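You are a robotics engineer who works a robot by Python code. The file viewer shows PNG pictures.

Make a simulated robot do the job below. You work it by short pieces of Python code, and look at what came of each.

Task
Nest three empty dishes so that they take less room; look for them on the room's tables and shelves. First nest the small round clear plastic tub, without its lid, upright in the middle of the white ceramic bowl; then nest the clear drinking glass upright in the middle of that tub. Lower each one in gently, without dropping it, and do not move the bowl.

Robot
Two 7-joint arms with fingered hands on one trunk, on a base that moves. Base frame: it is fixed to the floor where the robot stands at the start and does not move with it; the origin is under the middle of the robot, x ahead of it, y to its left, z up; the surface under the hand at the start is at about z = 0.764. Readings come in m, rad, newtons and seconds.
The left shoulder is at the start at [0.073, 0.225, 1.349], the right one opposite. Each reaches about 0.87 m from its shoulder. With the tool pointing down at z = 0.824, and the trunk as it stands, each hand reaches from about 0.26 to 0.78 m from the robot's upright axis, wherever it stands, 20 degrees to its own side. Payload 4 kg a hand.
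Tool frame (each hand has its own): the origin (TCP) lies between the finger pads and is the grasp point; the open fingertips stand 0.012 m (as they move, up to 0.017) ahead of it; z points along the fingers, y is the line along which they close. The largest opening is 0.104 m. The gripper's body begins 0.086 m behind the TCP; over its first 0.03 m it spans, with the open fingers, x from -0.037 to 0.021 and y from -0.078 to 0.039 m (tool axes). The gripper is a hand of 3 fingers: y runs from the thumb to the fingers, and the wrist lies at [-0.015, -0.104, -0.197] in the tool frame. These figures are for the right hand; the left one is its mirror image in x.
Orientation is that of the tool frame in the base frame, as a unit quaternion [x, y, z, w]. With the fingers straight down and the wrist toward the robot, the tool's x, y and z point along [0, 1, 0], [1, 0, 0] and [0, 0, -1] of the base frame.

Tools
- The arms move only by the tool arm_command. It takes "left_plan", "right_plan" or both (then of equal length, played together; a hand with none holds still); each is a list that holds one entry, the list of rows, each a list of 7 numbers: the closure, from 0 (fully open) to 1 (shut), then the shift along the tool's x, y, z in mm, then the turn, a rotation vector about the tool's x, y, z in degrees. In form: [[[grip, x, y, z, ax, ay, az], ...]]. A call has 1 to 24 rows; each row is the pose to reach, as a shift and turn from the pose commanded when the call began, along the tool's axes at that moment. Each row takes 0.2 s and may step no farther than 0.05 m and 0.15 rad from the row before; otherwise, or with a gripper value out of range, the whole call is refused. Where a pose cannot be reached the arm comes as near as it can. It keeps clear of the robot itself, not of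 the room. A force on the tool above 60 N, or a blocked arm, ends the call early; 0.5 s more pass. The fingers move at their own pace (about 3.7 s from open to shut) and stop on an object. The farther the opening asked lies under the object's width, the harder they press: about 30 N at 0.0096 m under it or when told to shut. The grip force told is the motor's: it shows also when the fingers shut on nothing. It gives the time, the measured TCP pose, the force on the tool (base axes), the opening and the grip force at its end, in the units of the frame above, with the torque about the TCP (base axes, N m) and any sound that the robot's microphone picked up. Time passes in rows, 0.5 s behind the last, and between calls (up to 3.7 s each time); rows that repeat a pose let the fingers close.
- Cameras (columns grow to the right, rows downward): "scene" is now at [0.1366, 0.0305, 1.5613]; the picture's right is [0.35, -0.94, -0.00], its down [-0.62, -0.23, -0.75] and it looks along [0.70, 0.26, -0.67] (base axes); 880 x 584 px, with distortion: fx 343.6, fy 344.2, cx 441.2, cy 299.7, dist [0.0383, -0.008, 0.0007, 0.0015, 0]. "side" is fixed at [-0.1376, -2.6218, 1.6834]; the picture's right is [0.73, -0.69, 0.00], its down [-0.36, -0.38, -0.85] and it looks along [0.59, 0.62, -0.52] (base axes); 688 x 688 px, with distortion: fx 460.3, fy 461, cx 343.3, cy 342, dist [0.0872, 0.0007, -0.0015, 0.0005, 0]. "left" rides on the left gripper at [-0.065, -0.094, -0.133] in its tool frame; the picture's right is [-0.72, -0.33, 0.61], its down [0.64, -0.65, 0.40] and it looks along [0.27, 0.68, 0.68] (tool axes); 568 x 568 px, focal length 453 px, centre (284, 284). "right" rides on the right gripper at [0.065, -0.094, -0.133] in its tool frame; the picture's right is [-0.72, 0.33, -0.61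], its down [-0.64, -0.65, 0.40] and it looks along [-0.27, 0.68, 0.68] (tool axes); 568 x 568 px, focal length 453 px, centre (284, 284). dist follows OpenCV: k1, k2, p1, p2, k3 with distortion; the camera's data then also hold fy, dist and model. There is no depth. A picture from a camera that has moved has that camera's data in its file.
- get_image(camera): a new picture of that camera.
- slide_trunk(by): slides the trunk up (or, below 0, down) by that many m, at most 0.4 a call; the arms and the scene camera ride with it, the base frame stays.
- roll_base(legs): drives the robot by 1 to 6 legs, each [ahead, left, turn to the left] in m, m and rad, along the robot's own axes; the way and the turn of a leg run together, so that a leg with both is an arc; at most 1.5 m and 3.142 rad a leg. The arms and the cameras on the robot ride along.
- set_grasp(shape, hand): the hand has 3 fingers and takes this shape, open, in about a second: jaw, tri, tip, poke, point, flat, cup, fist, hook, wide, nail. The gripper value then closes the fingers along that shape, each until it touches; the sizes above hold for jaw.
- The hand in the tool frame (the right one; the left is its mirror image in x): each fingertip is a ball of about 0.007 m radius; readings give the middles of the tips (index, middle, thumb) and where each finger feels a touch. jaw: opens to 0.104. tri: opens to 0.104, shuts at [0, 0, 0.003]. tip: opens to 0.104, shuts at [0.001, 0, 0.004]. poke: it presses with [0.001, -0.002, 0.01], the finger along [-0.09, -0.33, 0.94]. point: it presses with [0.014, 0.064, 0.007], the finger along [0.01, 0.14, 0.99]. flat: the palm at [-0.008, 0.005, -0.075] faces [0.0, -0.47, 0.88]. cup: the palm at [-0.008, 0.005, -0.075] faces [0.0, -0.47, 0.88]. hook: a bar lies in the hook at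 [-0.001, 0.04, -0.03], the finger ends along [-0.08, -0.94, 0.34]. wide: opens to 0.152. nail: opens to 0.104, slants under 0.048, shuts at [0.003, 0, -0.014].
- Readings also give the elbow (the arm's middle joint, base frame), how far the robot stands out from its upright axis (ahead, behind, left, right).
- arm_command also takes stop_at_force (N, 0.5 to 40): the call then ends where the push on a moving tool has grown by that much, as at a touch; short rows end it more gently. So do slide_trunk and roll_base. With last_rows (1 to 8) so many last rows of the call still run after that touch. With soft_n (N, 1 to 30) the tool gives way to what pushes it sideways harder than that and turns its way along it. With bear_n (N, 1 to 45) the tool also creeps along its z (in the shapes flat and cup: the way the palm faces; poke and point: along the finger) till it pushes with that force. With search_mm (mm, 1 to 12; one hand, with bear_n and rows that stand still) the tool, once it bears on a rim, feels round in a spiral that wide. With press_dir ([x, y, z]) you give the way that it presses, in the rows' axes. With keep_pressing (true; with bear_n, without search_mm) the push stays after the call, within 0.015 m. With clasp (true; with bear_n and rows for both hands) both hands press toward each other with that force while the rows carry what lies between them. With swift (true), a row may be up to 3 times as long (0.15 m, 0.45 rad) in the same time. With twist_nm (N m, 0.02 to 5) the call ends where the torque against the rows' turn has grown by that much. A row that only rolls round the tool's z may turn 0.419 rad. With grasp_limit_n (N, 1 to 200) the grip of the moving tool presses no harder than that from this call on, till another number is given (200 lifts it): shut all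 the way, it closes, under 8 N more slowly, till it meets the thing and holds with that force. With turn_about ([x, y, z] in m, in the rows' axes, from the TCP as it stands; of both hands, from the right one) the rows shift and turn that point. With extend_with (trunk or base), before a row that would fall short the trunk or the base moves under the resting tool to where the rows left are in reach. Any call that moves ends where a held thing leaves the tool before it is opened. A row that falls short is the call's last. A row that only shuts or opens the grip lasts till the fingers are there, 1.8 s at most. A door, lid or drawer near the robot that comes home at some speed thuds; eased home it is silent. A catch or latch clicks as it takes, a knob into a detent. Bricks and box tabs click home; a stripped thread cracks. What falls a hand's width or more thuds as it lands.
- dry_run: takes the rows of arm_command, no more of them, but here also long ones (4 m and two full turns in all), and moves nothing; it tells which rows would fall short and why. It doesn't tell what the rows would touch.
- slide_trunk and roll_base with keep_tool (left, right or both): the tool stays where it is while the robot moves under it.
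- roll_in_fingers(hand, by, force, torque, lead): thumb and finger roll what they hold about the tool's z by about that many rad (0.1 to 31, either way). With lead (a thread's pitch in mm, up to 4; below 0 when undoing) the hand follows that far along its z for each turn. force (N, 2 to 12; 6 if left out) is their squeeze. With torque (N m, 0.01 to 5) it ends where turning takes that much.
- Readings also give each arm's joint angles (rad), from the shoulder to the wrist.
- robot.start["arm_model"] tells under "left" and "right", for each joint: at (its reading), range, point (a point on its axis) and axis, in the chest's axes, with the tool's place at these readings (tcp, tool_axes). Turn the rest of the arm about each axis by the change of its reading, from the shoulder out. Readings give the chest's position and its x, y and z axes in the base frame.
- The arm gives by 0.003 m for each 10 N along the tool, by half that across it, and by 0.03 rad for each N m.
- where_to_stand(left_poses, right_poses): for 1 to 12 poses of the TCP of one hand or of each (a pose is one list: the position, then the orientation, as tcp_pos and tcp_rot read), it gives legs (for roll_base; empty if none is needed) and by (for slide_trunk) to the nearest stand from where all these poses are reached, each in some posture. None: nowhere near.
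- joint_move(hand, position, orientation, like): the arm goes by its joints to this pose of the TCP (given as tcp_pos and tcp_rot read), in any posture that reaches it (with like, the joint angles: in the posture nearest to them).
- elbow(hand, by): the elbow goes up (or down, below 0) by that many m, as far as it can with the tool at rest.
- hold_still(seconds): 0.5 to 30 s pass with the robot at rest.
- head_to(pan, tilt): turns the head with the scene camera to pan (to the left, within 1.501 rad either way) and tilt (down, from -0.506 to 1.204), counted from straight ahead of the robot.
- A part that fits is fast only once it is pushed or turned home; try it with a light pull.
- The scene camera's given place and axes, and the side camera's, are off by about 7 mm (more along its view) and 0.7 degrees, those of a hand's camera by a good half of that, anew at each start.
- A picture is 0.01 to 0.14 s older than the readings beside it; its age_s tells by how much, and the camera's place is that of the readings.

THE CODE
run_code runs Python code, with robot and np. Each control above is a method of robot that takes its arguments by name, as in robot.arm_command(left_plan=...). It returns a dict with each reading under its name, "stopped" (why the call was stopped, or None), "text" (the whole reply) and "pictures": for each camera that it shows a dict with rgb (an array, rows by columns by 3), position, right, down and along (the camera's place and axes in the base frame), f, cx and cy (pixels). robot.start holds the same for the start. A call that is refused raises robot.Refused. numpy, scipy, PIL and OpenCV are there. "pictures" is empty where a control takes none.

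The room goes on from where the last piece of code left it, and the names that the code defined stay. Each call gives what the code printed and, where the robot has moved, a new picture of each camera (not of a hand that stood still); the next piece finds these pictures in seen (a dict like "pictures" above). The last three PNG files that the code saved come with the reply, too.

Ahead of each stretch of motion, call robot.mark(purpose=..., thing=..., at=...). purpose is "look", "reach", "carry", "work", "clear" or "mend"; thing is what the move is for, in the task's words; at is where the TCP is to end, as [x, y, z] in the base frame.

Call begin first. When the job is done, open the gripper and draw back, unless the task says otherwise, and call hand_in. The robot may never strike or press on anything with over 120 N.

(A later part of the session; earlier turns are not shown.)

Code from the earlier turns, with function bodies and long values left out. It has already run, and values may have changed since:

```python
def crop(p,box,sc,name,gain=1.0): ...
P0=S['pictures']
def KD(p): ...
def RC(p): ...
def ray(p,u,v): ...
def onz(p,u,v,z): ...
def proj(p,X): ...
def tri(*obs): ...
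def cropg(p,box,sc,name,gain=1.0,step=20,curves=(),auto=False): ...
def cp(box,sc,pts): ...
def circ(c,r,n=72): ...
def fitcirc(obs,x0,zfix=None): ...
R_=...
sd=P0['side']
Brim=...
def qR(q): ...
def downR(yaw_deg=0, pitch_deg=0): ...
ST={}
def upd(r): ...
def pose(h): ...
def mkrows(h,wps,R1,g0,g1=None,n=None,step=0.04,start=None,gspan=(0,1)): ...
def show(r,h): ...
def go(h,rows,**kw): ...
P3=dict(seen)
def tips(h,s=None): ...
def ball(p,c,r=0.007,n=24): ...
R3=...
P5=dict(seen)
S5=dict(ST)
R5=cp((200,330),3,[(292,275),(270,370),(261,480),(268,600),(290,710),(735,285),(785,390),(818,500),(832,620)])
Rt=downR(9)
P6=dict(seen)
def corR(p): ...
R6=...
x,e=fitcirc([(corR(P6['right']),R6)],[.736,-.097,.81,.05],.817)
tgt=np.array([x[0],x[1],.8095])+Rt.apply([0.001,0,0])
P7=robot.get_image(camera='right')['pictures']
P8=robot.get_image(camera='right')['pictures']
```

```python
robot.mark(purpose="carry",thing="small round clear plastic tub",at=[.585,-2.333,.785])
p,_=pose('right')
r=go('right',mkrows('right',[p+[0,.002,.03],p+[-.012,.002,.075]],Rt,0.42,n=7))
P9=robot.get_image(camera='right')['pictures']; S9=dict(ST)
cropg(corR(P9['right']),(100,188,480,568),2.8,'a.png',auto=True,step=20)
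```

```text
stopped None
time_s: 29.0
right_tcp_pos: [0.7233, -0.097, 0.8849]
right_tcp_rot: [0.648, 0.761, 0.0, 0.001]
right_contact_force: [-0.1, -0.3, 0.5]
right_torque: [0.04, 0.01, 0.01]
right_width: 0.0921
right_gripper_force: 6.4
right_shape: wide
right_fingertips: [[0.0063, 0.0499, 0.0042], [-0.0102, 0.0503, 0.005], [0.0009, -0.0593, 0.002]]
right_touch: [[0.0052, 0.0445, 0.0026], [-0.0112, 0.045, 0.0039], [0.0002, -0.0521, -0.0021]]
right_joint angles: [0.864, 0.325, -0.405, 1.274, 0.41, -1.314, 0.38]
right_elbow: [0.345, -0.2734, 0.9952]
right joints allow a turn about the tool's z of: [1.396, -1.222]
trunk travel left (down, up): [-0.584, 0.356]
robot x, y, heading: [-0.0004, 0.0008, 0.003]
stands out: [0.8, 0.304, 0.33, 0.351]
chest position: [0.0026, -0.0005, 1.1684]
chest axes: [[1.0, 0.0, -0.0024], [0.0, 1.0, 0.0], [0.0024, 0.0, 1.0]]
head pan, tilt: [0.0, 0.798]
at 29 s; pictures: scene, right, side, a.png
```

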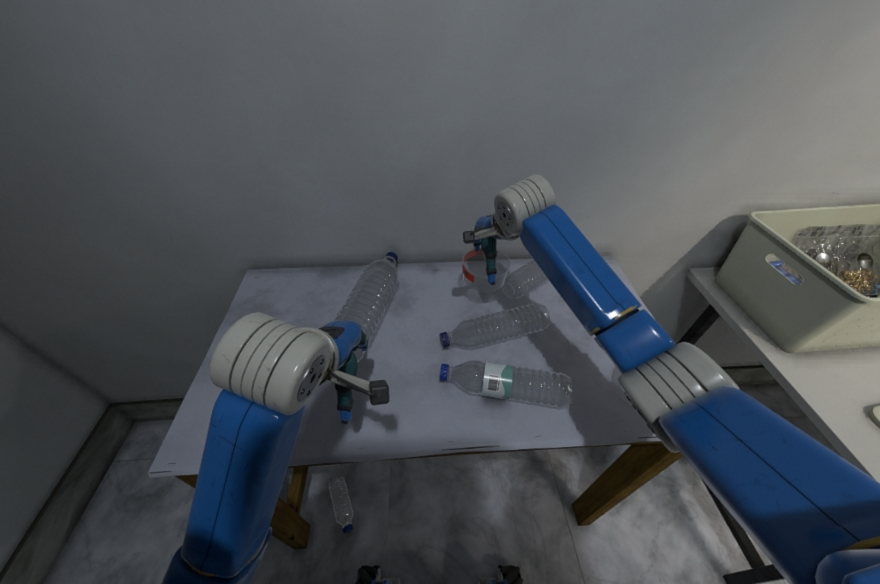

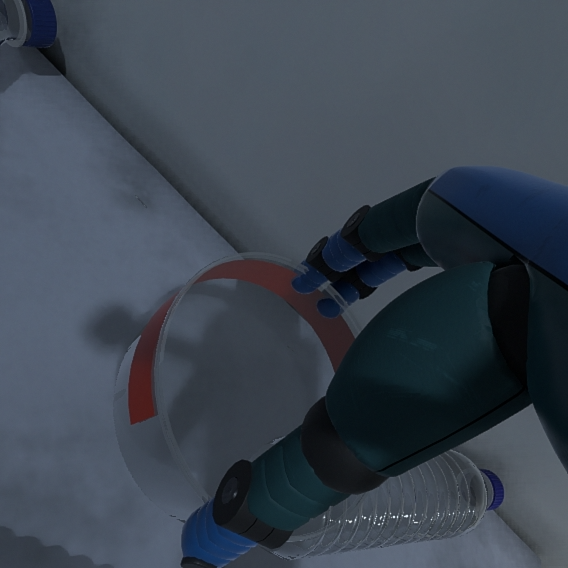

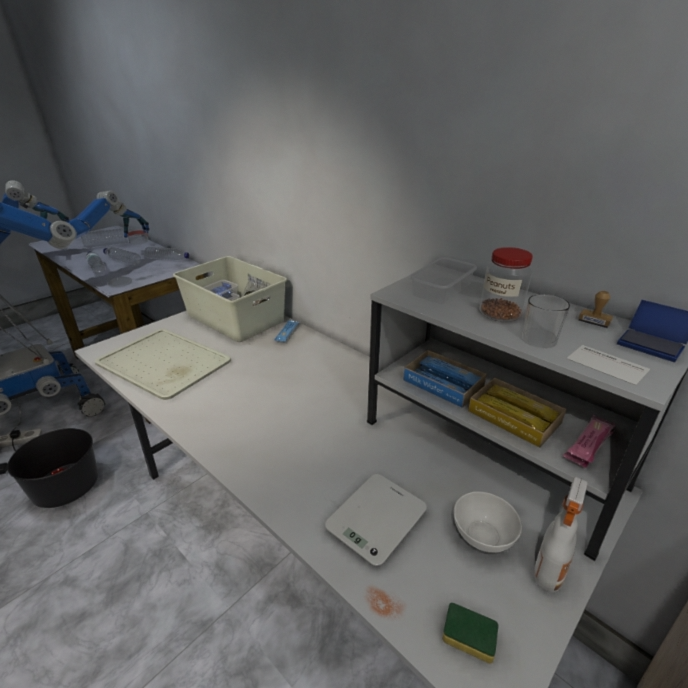

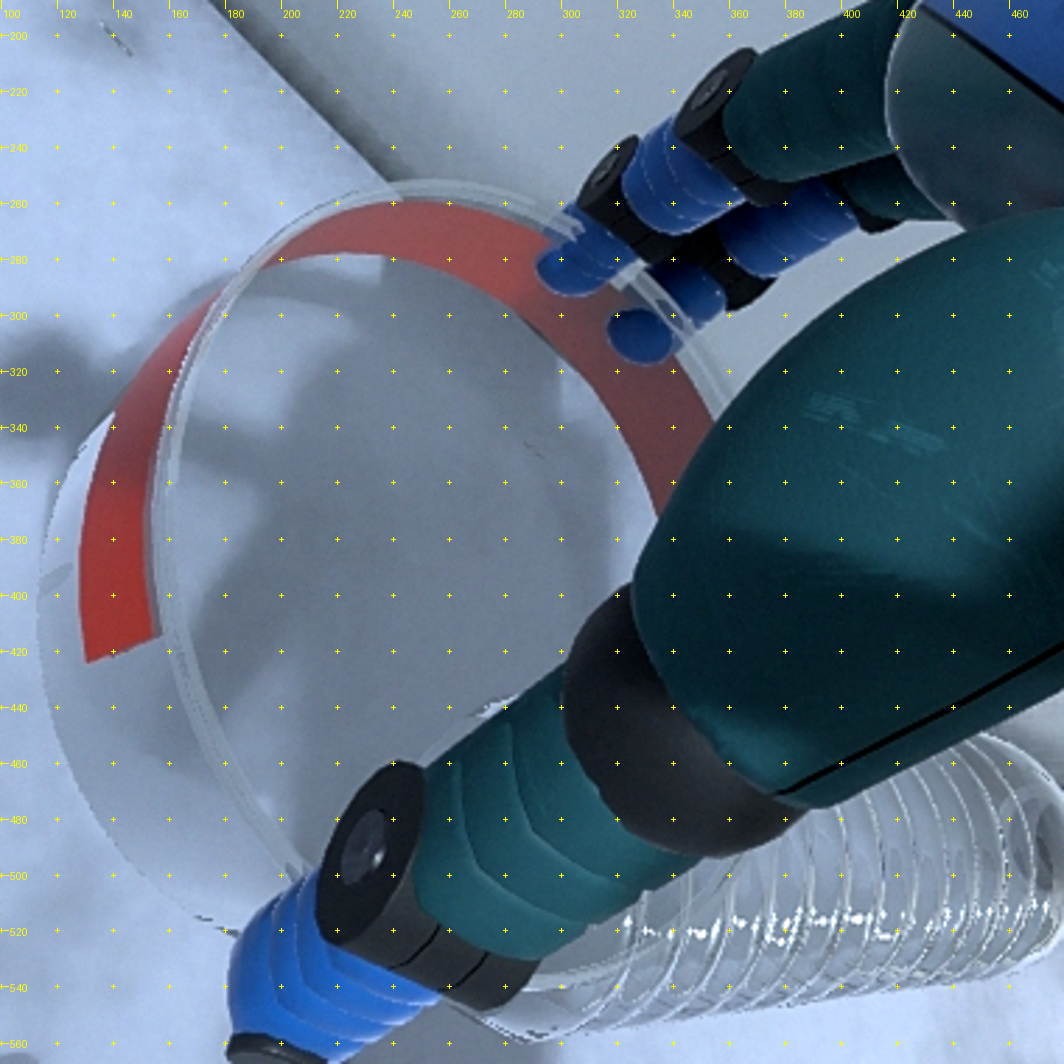

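```python
Rc=downR(0)
r=go('right',mkrows('right',[[.66,-.13,.925],[.53,-.19,.94]],Rc,0.42,step=0.03))
robot.mark(purpose="look",thing="the way to the white ceramic bowl",at=list(map(float,pose('right')[0])))
r=upd(robot.head_to(pan=1.5,tilt=0.95))
```

```text
stopped None
time_s: 32.3
right_tcp_pos: [0.5311, -0.1899, 0.9414]
right_tcp_rot: [0.708, 0.706, -0.002, 0.0]
right_contact_force: [0.9, 0.2, 0.2]
right_torque: [0.02, -0.01, -0.03]
right_width: 0.0942
right_gripper_force: 5.9
right_shape: wide
right_fingertips: [[0.0063, 0.0499, 0.0042], [-0.0102, 0.0503, 0.005], [-0.0003, -0.0588, 0.0016]]
right_touch: [[0.0048, 0.0452, 0.0026], [-0.0101, 0.0449, 0.0037], [0.0006, -0.052, -0.0029]]
right_joint angles: [0.464, 0.579, -0.25, 2.185, 0.449, -1.812, 0.63]
right_elbow: [0.2424, -0.3791, 0.9435]
right joints allow a turn about the tool's z of: [0.349, -3.84]
trunk travel left (down, up): [-0.584, 0.356]
robot x, y, heading: [-0.0004, 0.0008, 0.003]
stands out: [0.606, 0.305, 0.329, 0.455]
chest position: [0.0011, 0.0002, 1.1665]
chest axes: [[1.0, 0.0, -0.002], [0.0, 1.0, 0.0005], [0.002, -0.0005, 1.0]]
head pan, tilt: [0.0, 0.798]
at 34 s; pictures: scene, right, side
```

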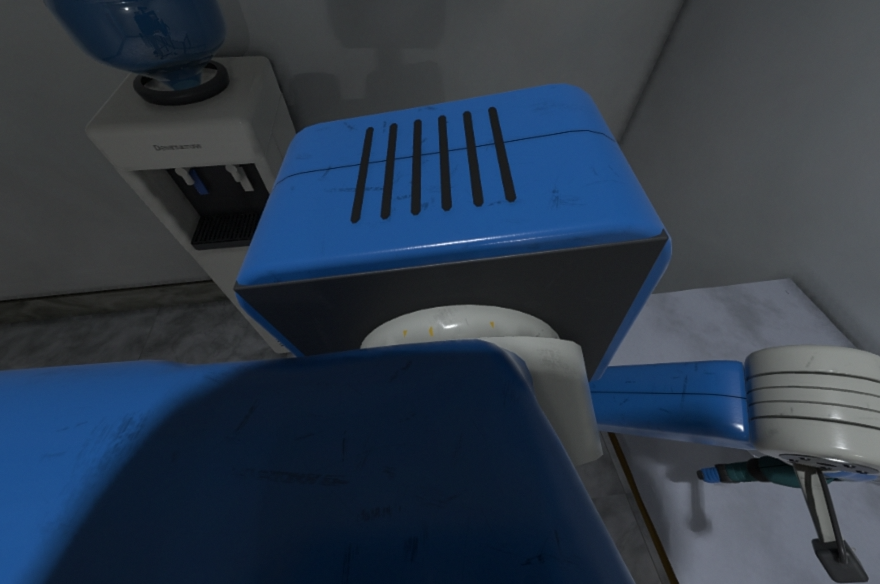

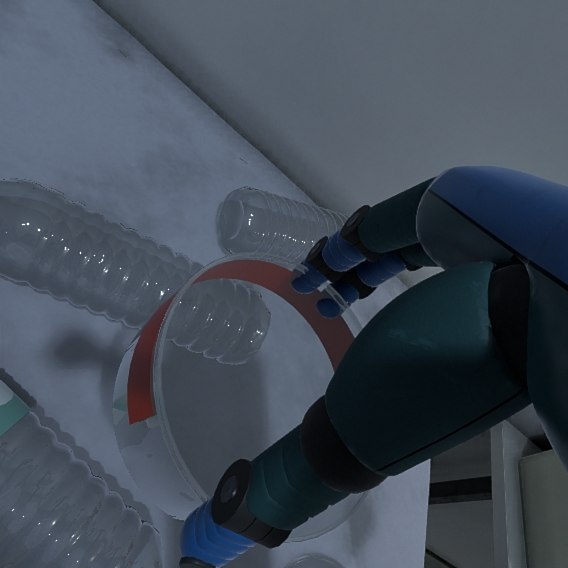

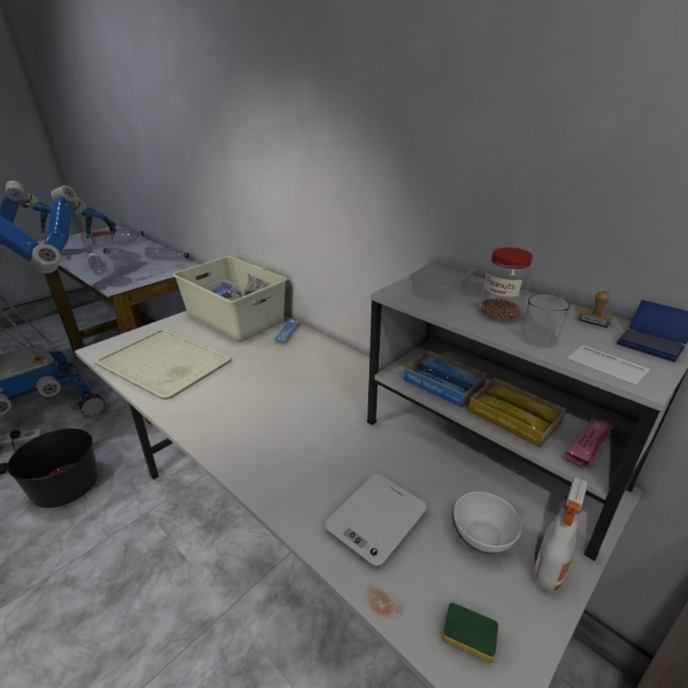

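```python
c=seen['scene']; print(c['position'])
print('dispenser foot',onz(c,276,352,0),'wall',onz(c,0,325,0),onz(c,222,300,0),'seen floor',onz(c,0,368,0),onz(c,150,358,0))
for z in (0.9,1.0): print(onz(c,88,130,z),onz(c,270,57,z))
print('table2 leg',onz(sd,154,478,0))
```

```text
[0.0583 0.0766 1.3618]
dispenser foot [-0.614   0.8218  0.    ] wall [-1.8622  1.0579  0.    ] [-0.9278  1.1248  0.    ] seen floor [-1.7262  0.839   0.    ] [-1.1384  0.836   0.    ]
[-0.7438  0.9785  0.9   ] [-0.3972  1.3991  0.9   ]
[-0.5701  0.7832  1.    ] [-0.2986  1.1127  1.    ]
table2 leg [ 0.2777 -0.8941  0.    ]
at 34 s; pictures: none, as the robot has not moved
```

```python
robot.mark(purpose="carry",thing="small round clear plastic tub",at=[.585,-2.333,.785])
r=upd(robot.head_to(pan=-0.75,tilt=0.85))
r=upd(robot.roll_base(legs=[[-0.45,0.24,0],[-0.30,0,0]])); show(r,'right')
```

```text
stopped None
time_s: 41.8
right_tcp_pos: [-0.2045, 0.0472, 0.9415]
right_tcp_rot: [0.709, 0.705, -0.002, 0.001]
right_contact_force: [0.4, -0.2, -1.1]
right_torque: [-0.01, 0.01, 0.01]
right_width: 0.0921
right_gripper_force: 6.1
right_shape: wide
right_fingertips: [[0.0063, 0.0499, 0.0042], [-0.0102, 0.0503, 0.005], [0.0009, -0.0597, 0.0018]]
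right_touch: [[0.0056, 0.0449, 0.0022], [-0.0104, 0.045, 0.0039], [0.0001, -0.0519, -0.0025]]
right_joint angles: [0.466, 0.578, -0.25, 2.185, 0.447, -1.812, 0.63]
right_elbow: [-0.4904, -0.1415, 0.945]
trunk travel left (down, up): [-0.583, 0.357]
robot x, y, heading: [-0.7359, 0.2393, 0.002]
stands out: [0.605, 0.341, 0.329, 0.454]
chest position: [-0.7337, 0.2365, 1.169]
chest axes: [[1.0, -0.0015, -0.0009], [0.0015, 1.0, 0.0005], [0.0009, -0.0005, 1.0]]
head pan, tilt: [-0.752, 0.852]
at 42 s; pictures: scene, right, left, side
```

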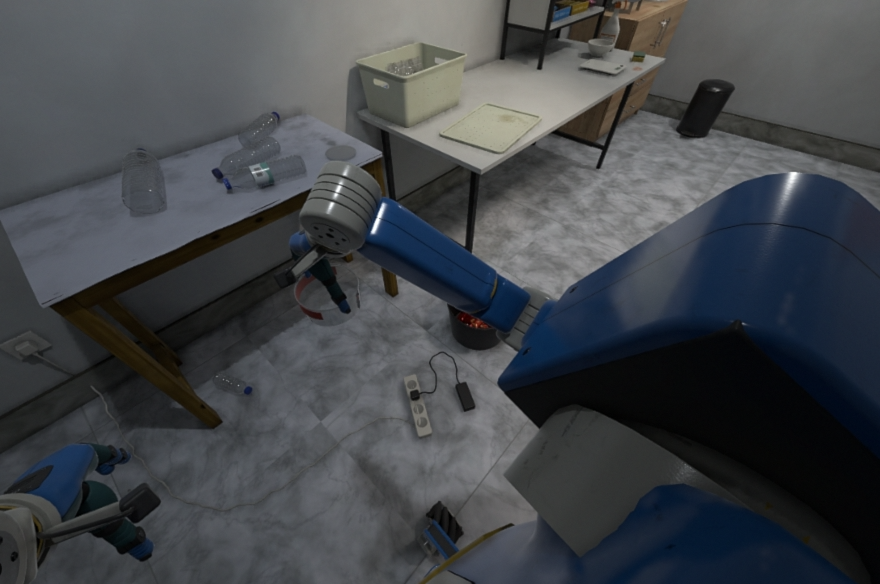

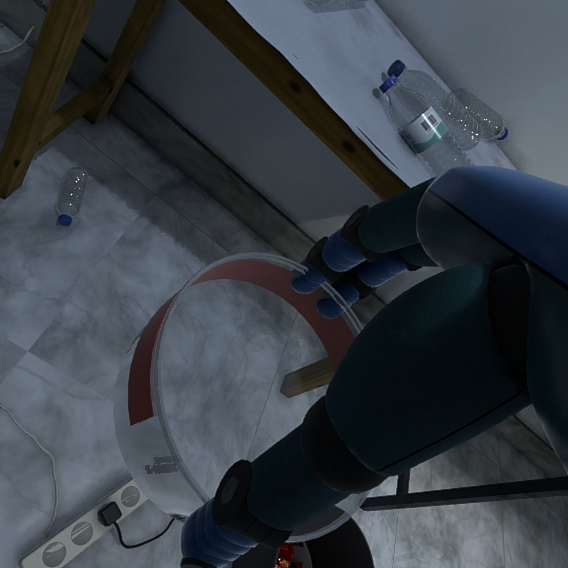

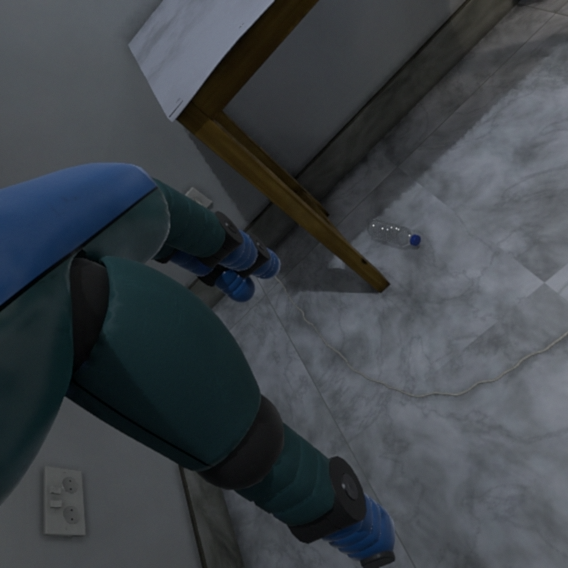

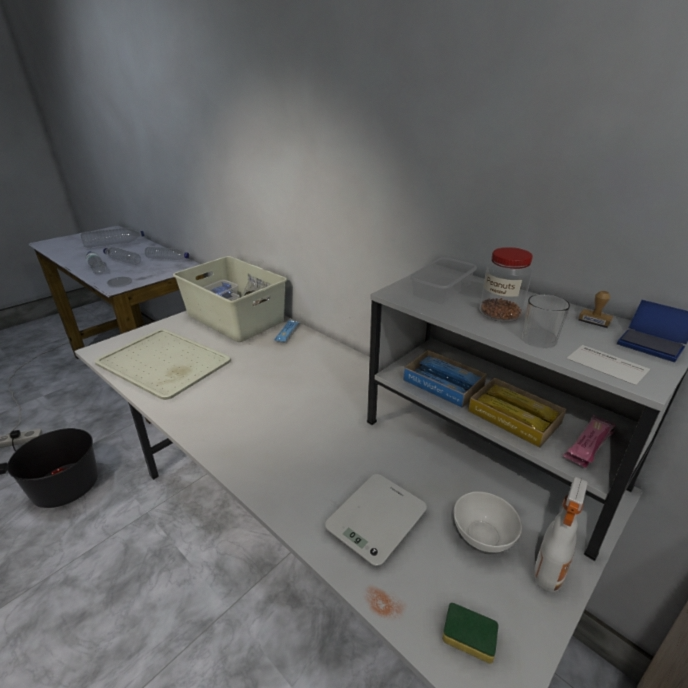

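```python
c=seen['scene']
print('far leg',onz(c,599,168,0),'strip end',onz(c,431,435,0.02),'brick',onz(c,474,408,0.02),'bin',onz(c,490,347,0))
def leg(frm,to):
    dx,dy,dh=np.array(to)-np.array(frm); h=frm[2]+dh/2
    return [float(np.cos(h)*dx+np.sin(h)*dy),float(-np.sin(h)*dx+np.cos(h)*dy),float(dh)]
b=ST['robot x, y, heading']; m=[-0.70,-1.08,0.002]; e=[-0.28,-2.14,0.066]
r=upd(robot.roll_base(legs=[leg(b,m),leg(m,e)])); show(r,'right')
r=upd(robot.head_to(pan=-0.2,tilt=0.6))
```

```text
far leg [ 0.4043 -2.4725  0.    ] strip end [-0.2398 -0.125   0.02  ] brick [-0.2796 -0.3253  0.02  ] bin [-0.1219 -0.6059  0.    ]
stopped None
time_s: 54.0
right_tcp_pos: [0.2291, -2.3085, 0.9399]
right_tcp_rot: [0.684, 0.729, -0.002, 0.002]
right_contact_force: [0.4, 0.2, -0.3]
right_torque: [0.04, 0.01, -0.03]
right_width: 0.0925
right_gripper_force: 7.0
right_shape: wide
right_fingertips: [[0.0063, 0.0499, 0.0042], [-0.0102, 0.0503, 0.005], [0.0004, -0.0604, 0.003]]
right_touch: [[0.0049, 0.0446, 0.0019], [-0.0108, 0.0454, 0.0044], [-0.0002, -0.0518, -0.0026]]
right_joint angles: [0.466, 0.578, -0.251, 2.185, 0.447, -1.813, 0.63]
right_elbow: [-0.044, -2.5155, 0.9402]
trunk travel left (down, up): [-0.583, 0.357]
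robot x, y, heading: [-0.3111, -2.1528, 0.062]
stands out: [0.606, 0.336, 0.33, 0.454]
chest position: [-0.3106, -2.1532, 1.1679]
chest axes: [[0.9979, 0.0653, -0.0018], [-0.0653, 0.9979, 0.0002], [0.0018, -0.0001, 1.0]]
head pan, tilt: [-0.752, 0.852]
at 55 s; pictures: scene, right, left, side
```

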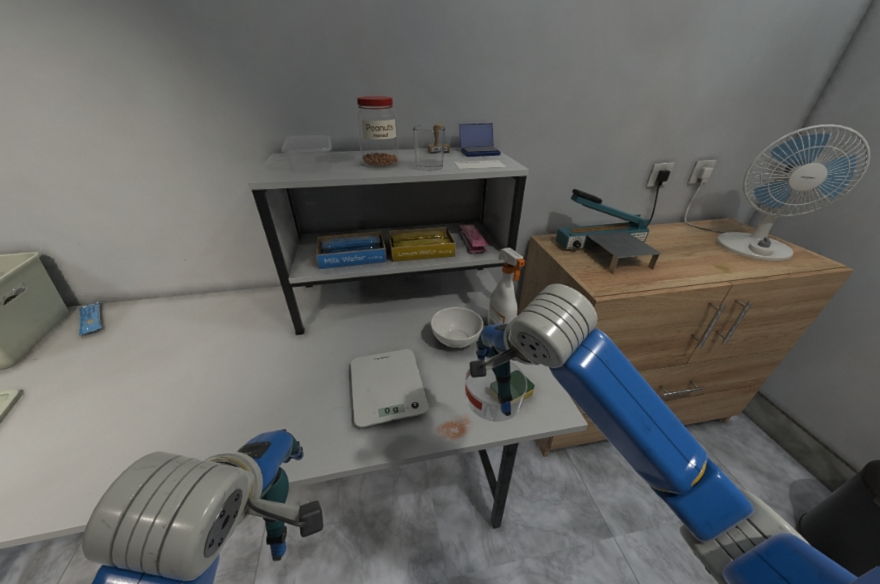

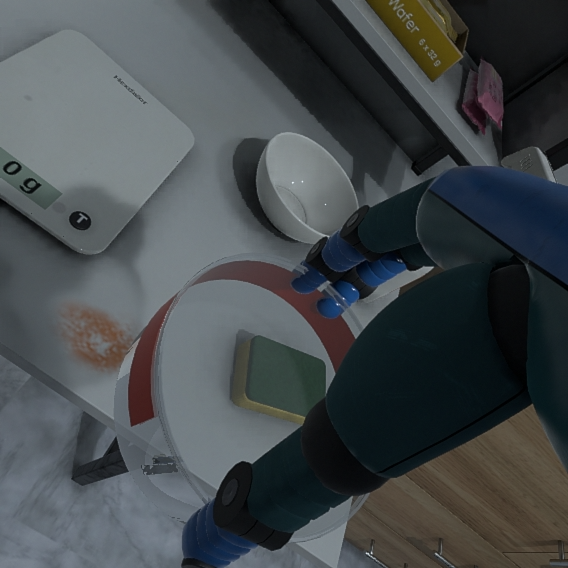

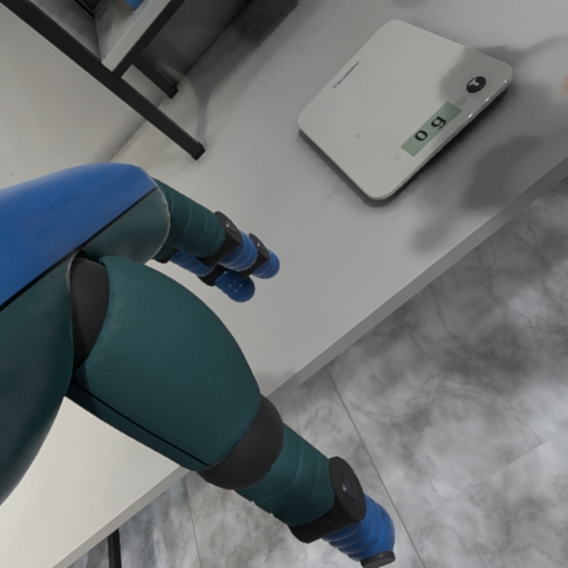

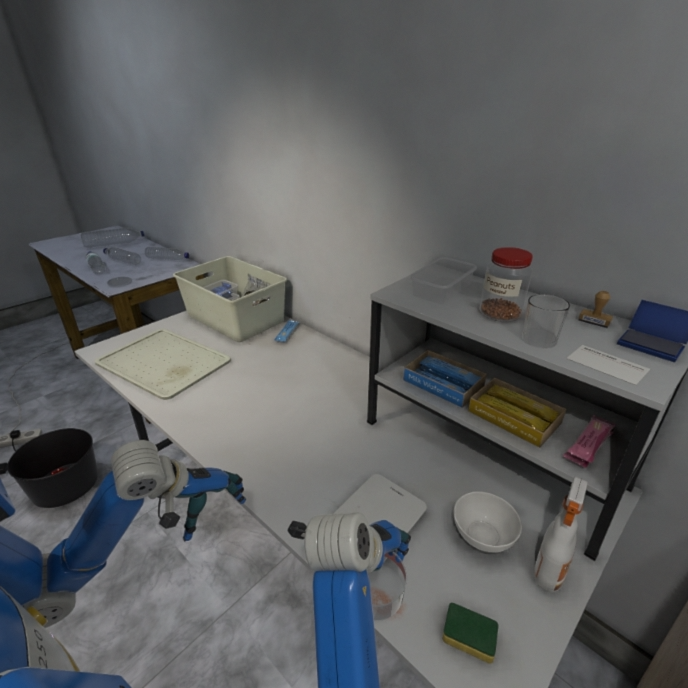

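```python
PA=dict(seen); SA=dict(ST)
cropg(corR(PA['right']),(230,120,380,270),7,'a.png',auto=True,step=20,curves=[(circ([.5848,-2.3326,.785],.0739),'lime')])
cropg(PA['scene'],(410,235,560,435),5.5,'b.png',auto=True,step=20,curves=[(circ([.5848,-2.3326,.785],.0739),'lime')]+[(ball(PA['scene'],t),'lime') for t in tips('right')])
cropg(PA['side'],(150,450,430,630),4.4,'c.png',auto=True,step=20,curves=[(ball(PA['side'],t),'lime') for h in('left','right') for t in tips(h)])
```

```text
at 55 s; pictures: a.png, b.png, c.png
```

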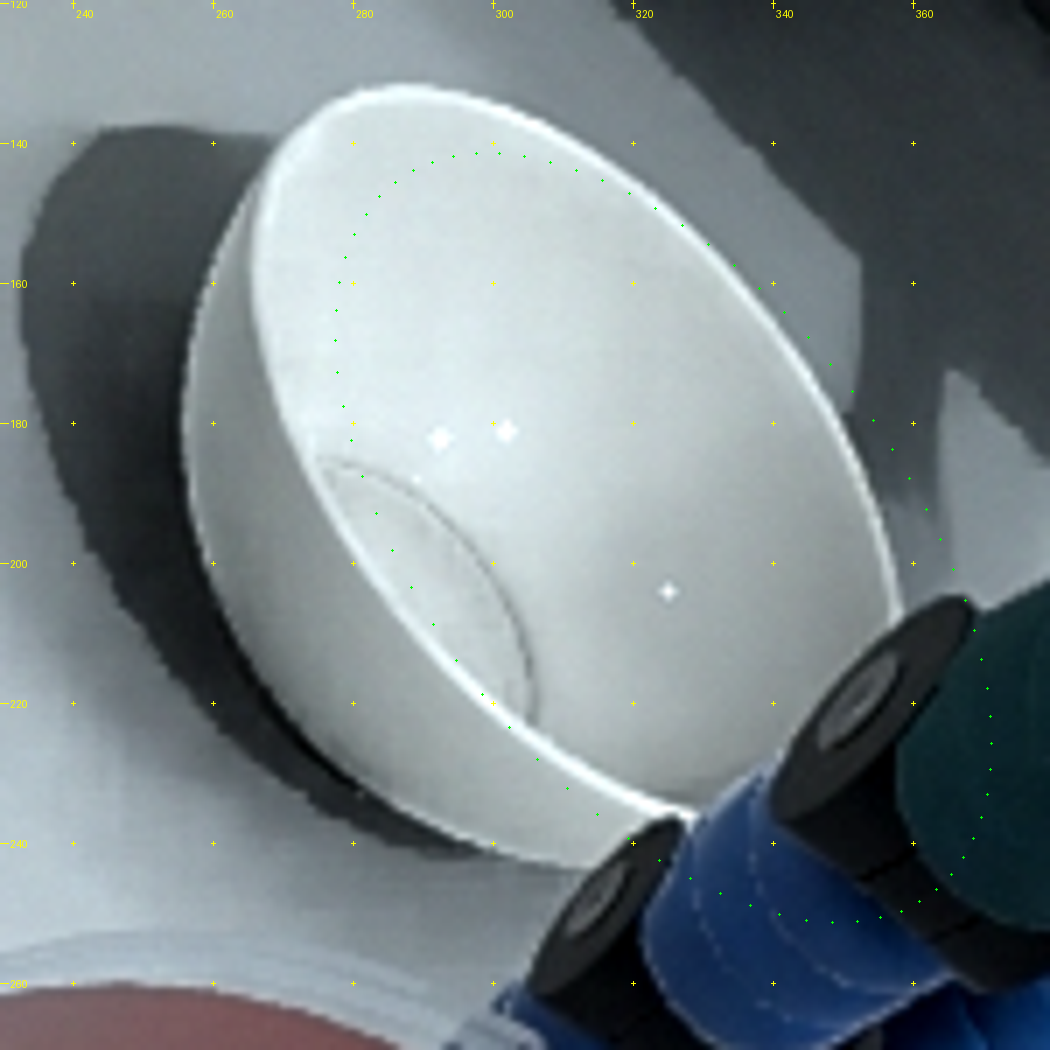

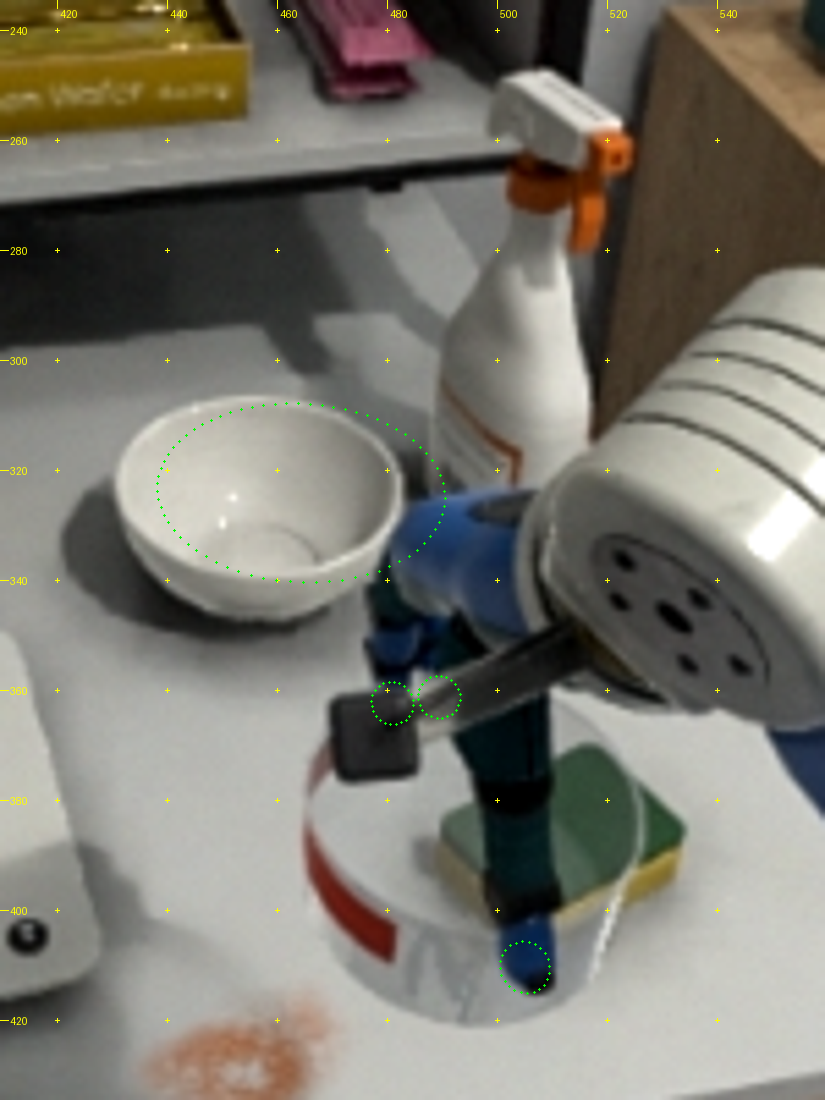

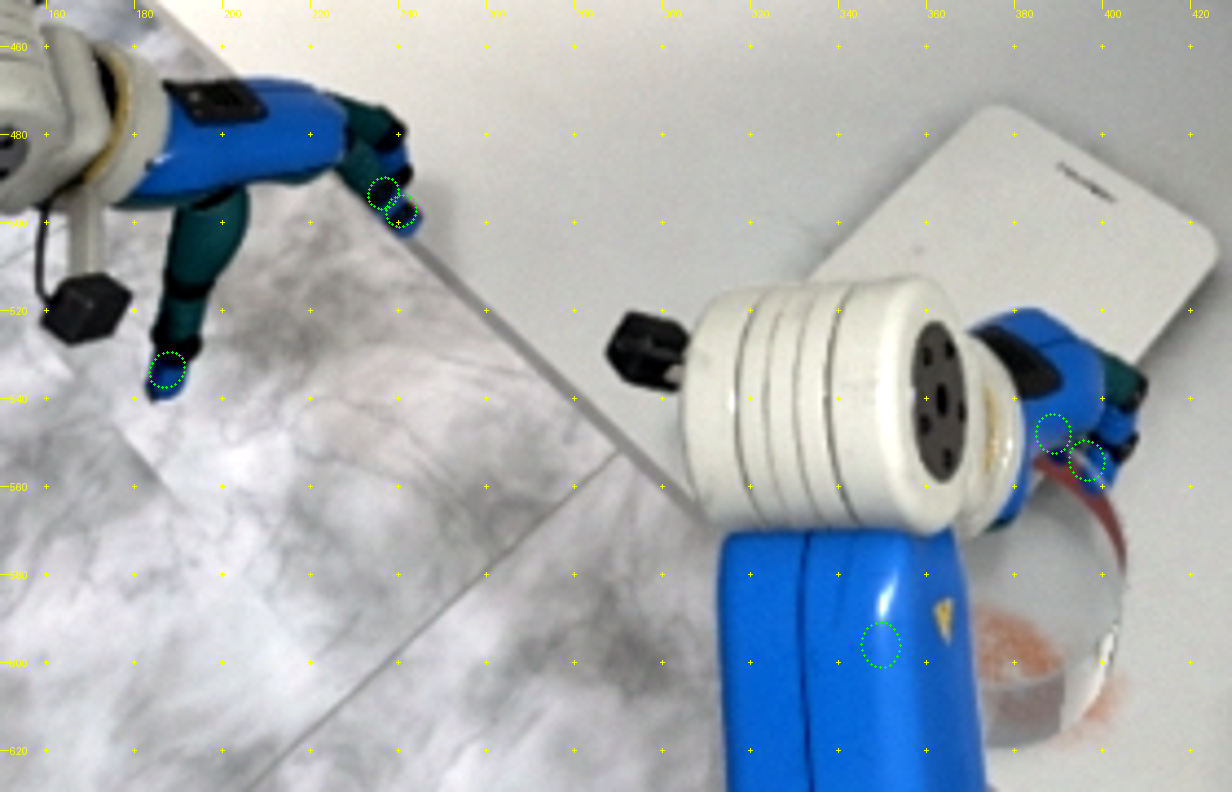

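```python
BA=cp((230,120),7,[(410,84),(500,104),(600,152),(700,226),(790,325),(860,450),(900,590),(660,818),(560,772),(470,700),(390,612),(310,485),(262,360),(250,260),(268,165),(330,100)])
BS=cp((410,235),5.5,[(255,396),(330,408),(385,445),(403,490),(385,535),(330,566),(260,575),(190,563),(135,530),(114,485),(135,435),(190,405)])
BbA=cp((230,120),7,[(322,458),(380,476),(440,520),(490,580),(525,650),(533,705)])
print(fitcirc([(corR(PA['right']),BA),(PA['scene'],BS)],[.585,-2.32,.785,.074]))
print(fitcirc([(corR(PA['right']),BA),(PA['scene'],BS),(sd,[(u-1,v-2.5) for u,v in Brim])],[.585,-2.32,.785,.074]))
for z in (.775,.785,.795):
    print(z,fitcirc([(corR(PA['right']),BA)],[.585,-2.32,.785,.074],z)[0],fitcirc([(PA['scene'],BS)],[.585,-2.32,.785,.074],z)[0],fitcirc([(sd,[(u-1,v-2.5) for u,v in Brim])],[.585,-2.32,.785,.074],z)[0])
for z in (.72,.73): print(fitcirc([(corR(PA['right']),BbA)],[.585,-2.32,.785,.034],z))
c=PA['scene']
print('T button',tri((corR(PA['right']),80,220),(PA['left'],476,84),(c,415,405),(sd,373,549)))
print('nozzle',tri((c,522,262),(sd,572,504)),'leg',onz(c,496,528,0),onz(c,491,527,0))
print('shelf corners',tri((c,250,185),(sd,370,293)),tri((c,529,170),(sd,662,402)))
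print('glass rim',tri((c,429,129),(sd,548,300)),'jar top',tri((c,375,98),(sd,511,251)))
cropg(c,(345,85,505,185),7,'a.png',auto=True,step=10)
cropg(corR(PA['right']),(100,230,400,568),3.2,'b.png',auto=True,step=20)
```

```text
(array([ 0.6317, -2.32  ,  0.7542,  0.0799]), np.float64(0.0015561628691889654))
(array([ 0.6053, -2.3189,  0.7707,  0.0765]), np.float64(0.003921090570248288))
0.775 [ 0.5984 -2.3164  0.775   0.0757] [ 0.6065 -2.3144  0.775   0.0763] [ 0.5972 -2.3242  0.775   0.0754]
0.785 [ 0.5826 -2.3141  0.785   0.0732] [ 0.594  -2.3119  0.785   0.0751] [ 0.5891 -2.3274  0.785   0.0745]
0.795 [ 0.5668 -2.3117  0.795   0.0706] [ 0.5814 -2.3095  0.795   0.0738] [ 0.581  -2.3307  0.795   0.0737]
(array([ 0.5917, -2.3138,  0.72  ,  0.0356]), np.float64(0.00014310750677995132))
(array([ 0.5785, -2.3119,  0.73  ,  0.0346]), np.float64(0.0001390387607784738))
T button (array([ 0.3744, -2.1775,  0.7163]), [np.float64(0.0020173676204318764), np.float64(0.002541469967986025), np.float64(0.003182343365328423), np.float64(0.002762676866769458)])
nozzle (array([ 0.5845, -2.4786,  0.9671]), [np.float64(0.002954335821657714), np.float64(0.0029543358216573942)]) leg [ 0.3763 -2.437   0.    ] [ 0.3818 -2.4199  0.    ]
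shelf corners (array([ 0.6967, -1.8401,  1.1505]), [np.float64(0.006726384111676118), np.float64(0.006726384111675854)]) (array([ 0.7314, -2.5209,  1.1554]), [np.float64(0.004398446107245653), np.float64(0.0043984461072451185)])
glass rim (array([ 0.791 , -2.2668,  1.2475]), [np.float64(0.005834196118427455), np.float64(0.0058341961184275246)]) jar top (array([ 0.8416, -2.1392,  1.3101]), [np.float64(0.00701677426081564), np.float64(0.0070167742608154135)])
at 55 s; pictures: a.png, b.png
```

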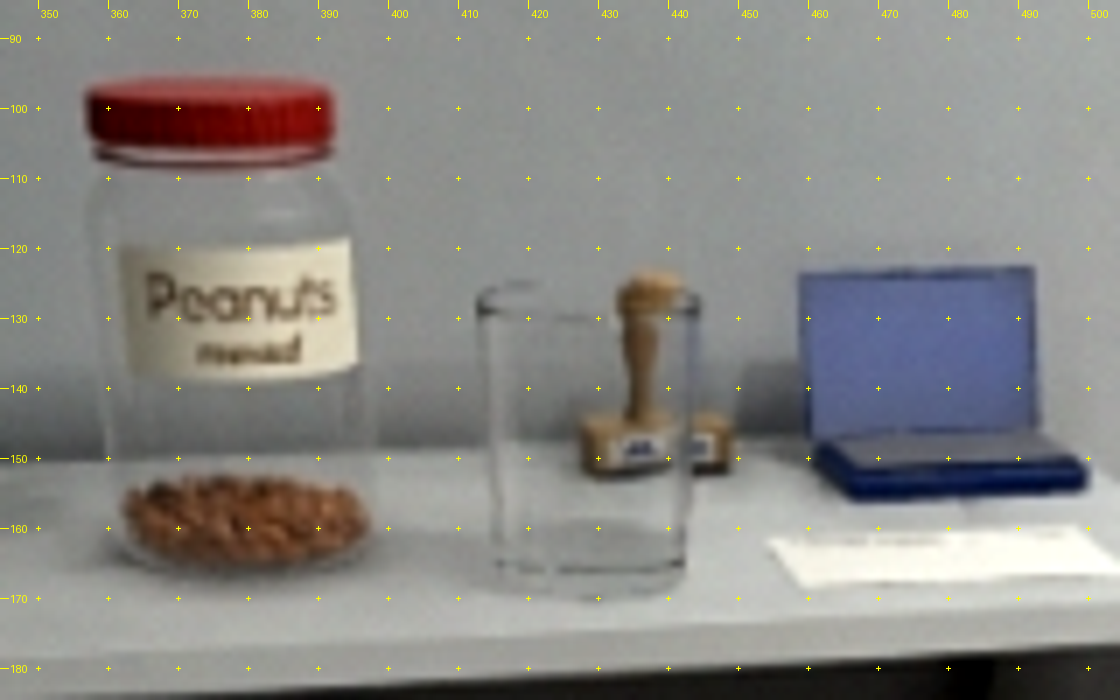

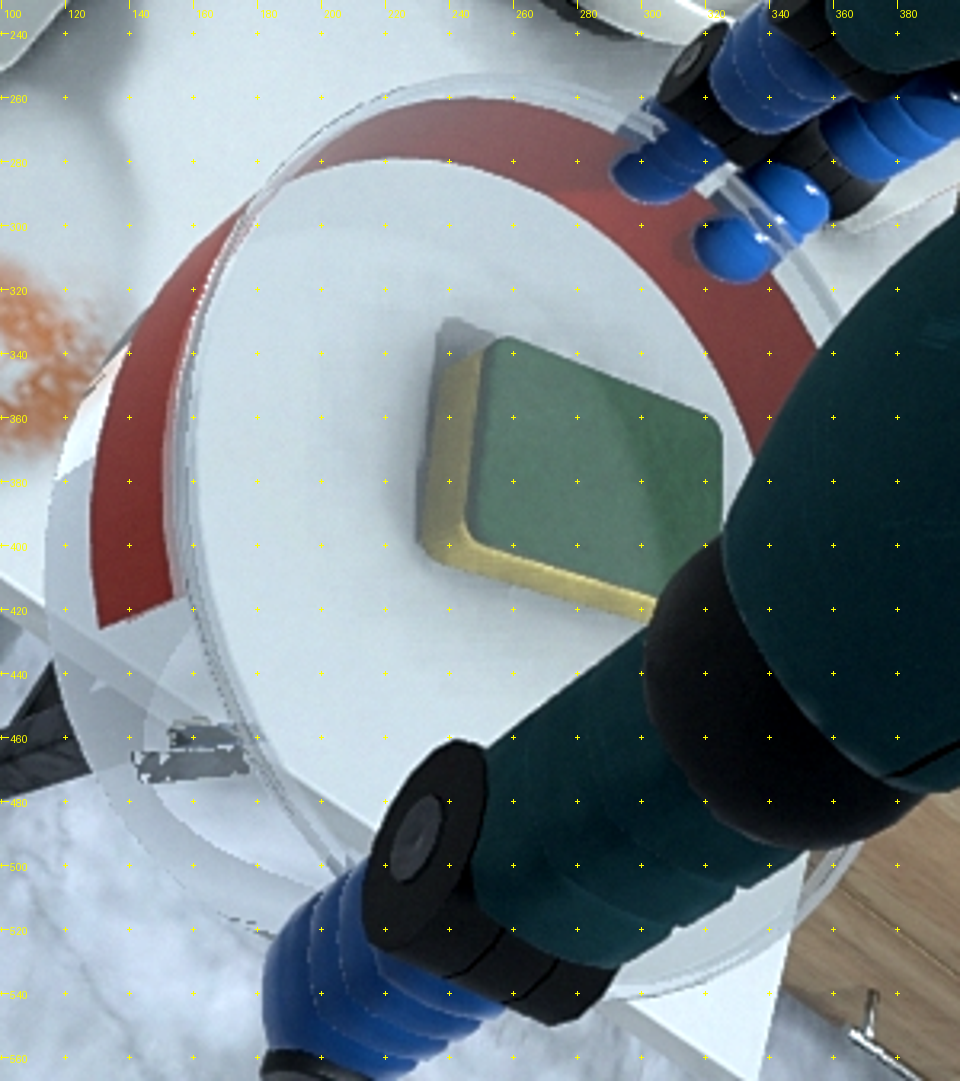

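```python
robot.mark(purpose="carry",thing="small round clear plastic tub",at=[.618,-2.319,.762])
b=ST['robot x, y, heading']
r=upd(robot.roll_base(legs=[leg(b,[0.045,-2.12,b[2]])])); show(r,'right')
```

```text
stopped None
time_s: 58.1
right_tcp_pos: [0.5907, -2.272, 0.9403]
right_tcp_rot: [0.684, 0.73, -0.003, -0.001]
right_contact_force: [0.2, -0.4, 0.5]
right_torque: [0.03, -0.01, 0.01]
right_width: 0.0926
right_gripper_force: 6.3
right_shape: wide
right_fingertips: [[0.0063, 0.0499, 0.0042], [-0.0102, 0.0503, 0.005], [0.0004, -0.0604, 0.003]]
right_touch: [[0.005, 0.0448, 0.0025], [-0.0099, 0.0452, 0.0037], [0.0003, -0.0525, -0.0028]]
right_joint angles: [0.464, 0.578, -0.25, 2.183, 0.447, -1.812, 0.63]
right_elbow: [0.3135, -2.4781, 0.9414]
trunk travel left (down, up): [-0.583, 0.357]
robot x, y, heading: [0.045, -2.1225, 0.066]
stands out: [0.607, 0.337, 0.329, 0.455]
chest position: [0.0482, -2.1192, 1.1671]
chest axes: [[0.9977, 0.0684, -0.0029], [-0.0684, 0.9977, 0.0005], [0.003, -0.0003, 1.0]]
head pan, tilt: [-0.201, 0.6]
at 58 s; pictures: scene, right, left, side
```

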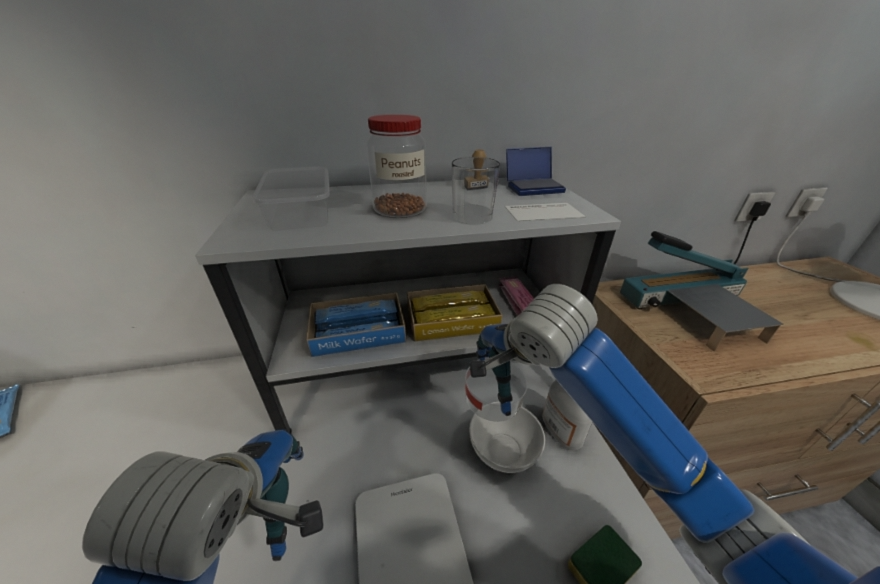

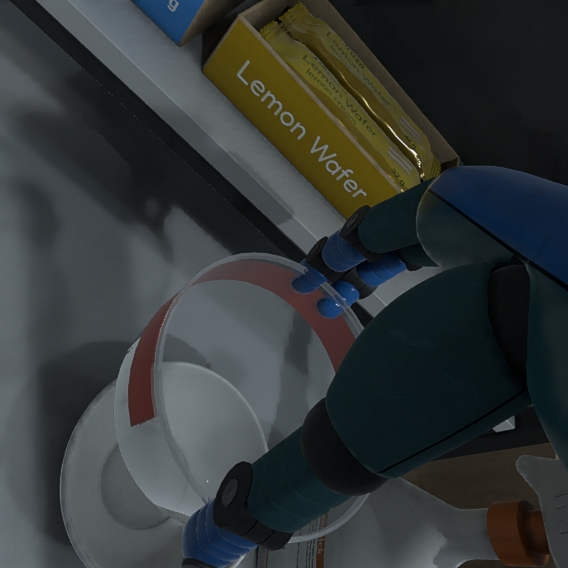

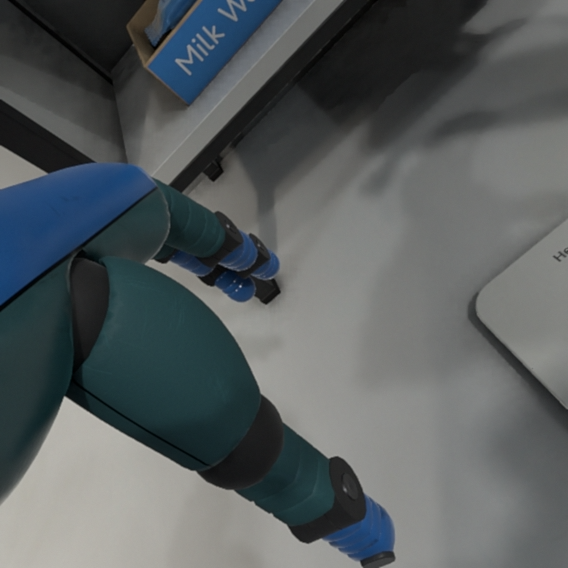

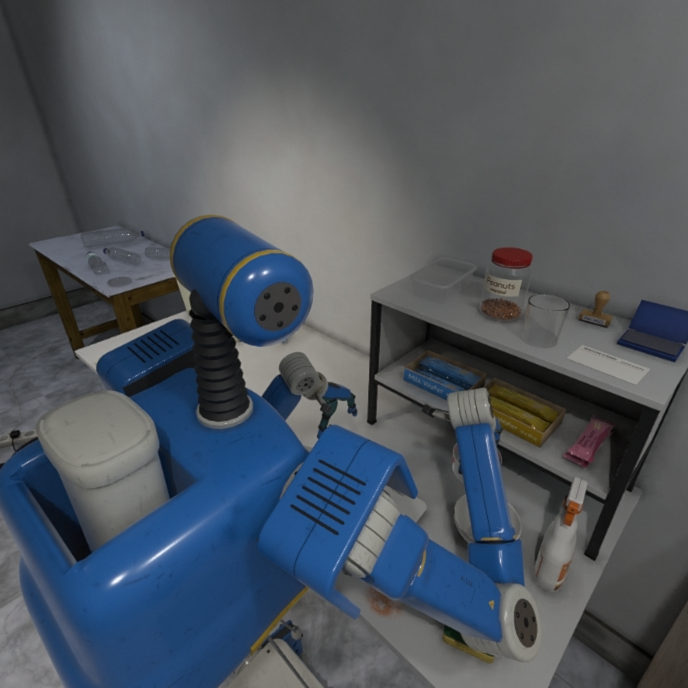

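```python
PB=dict(seen); SB=dict(ST)
cropg(corR(PB['right']),(45,340,295,568),4.4,'a.png',auto=True,step=20,curves=[(circ([.615,-2.319,.765],.078),'lime')])
cropg(PB['scene'],(455,385,555,485),10,'b.png',auto=True,step=10,curves=[(circ([.615,-2.319,.765],.078),'lime')]+[(ball(PB['scene'],t),'lime') for t in tips('right')])
cropg(PB['scene'],(435,135,535,235),10,'c.png',auto=True,step=10,curves=[(circ([.791,-2.262,1.245],.041),'lime')])
```

```text
at 58 s; pictures: a.png, b.png, c.png
```

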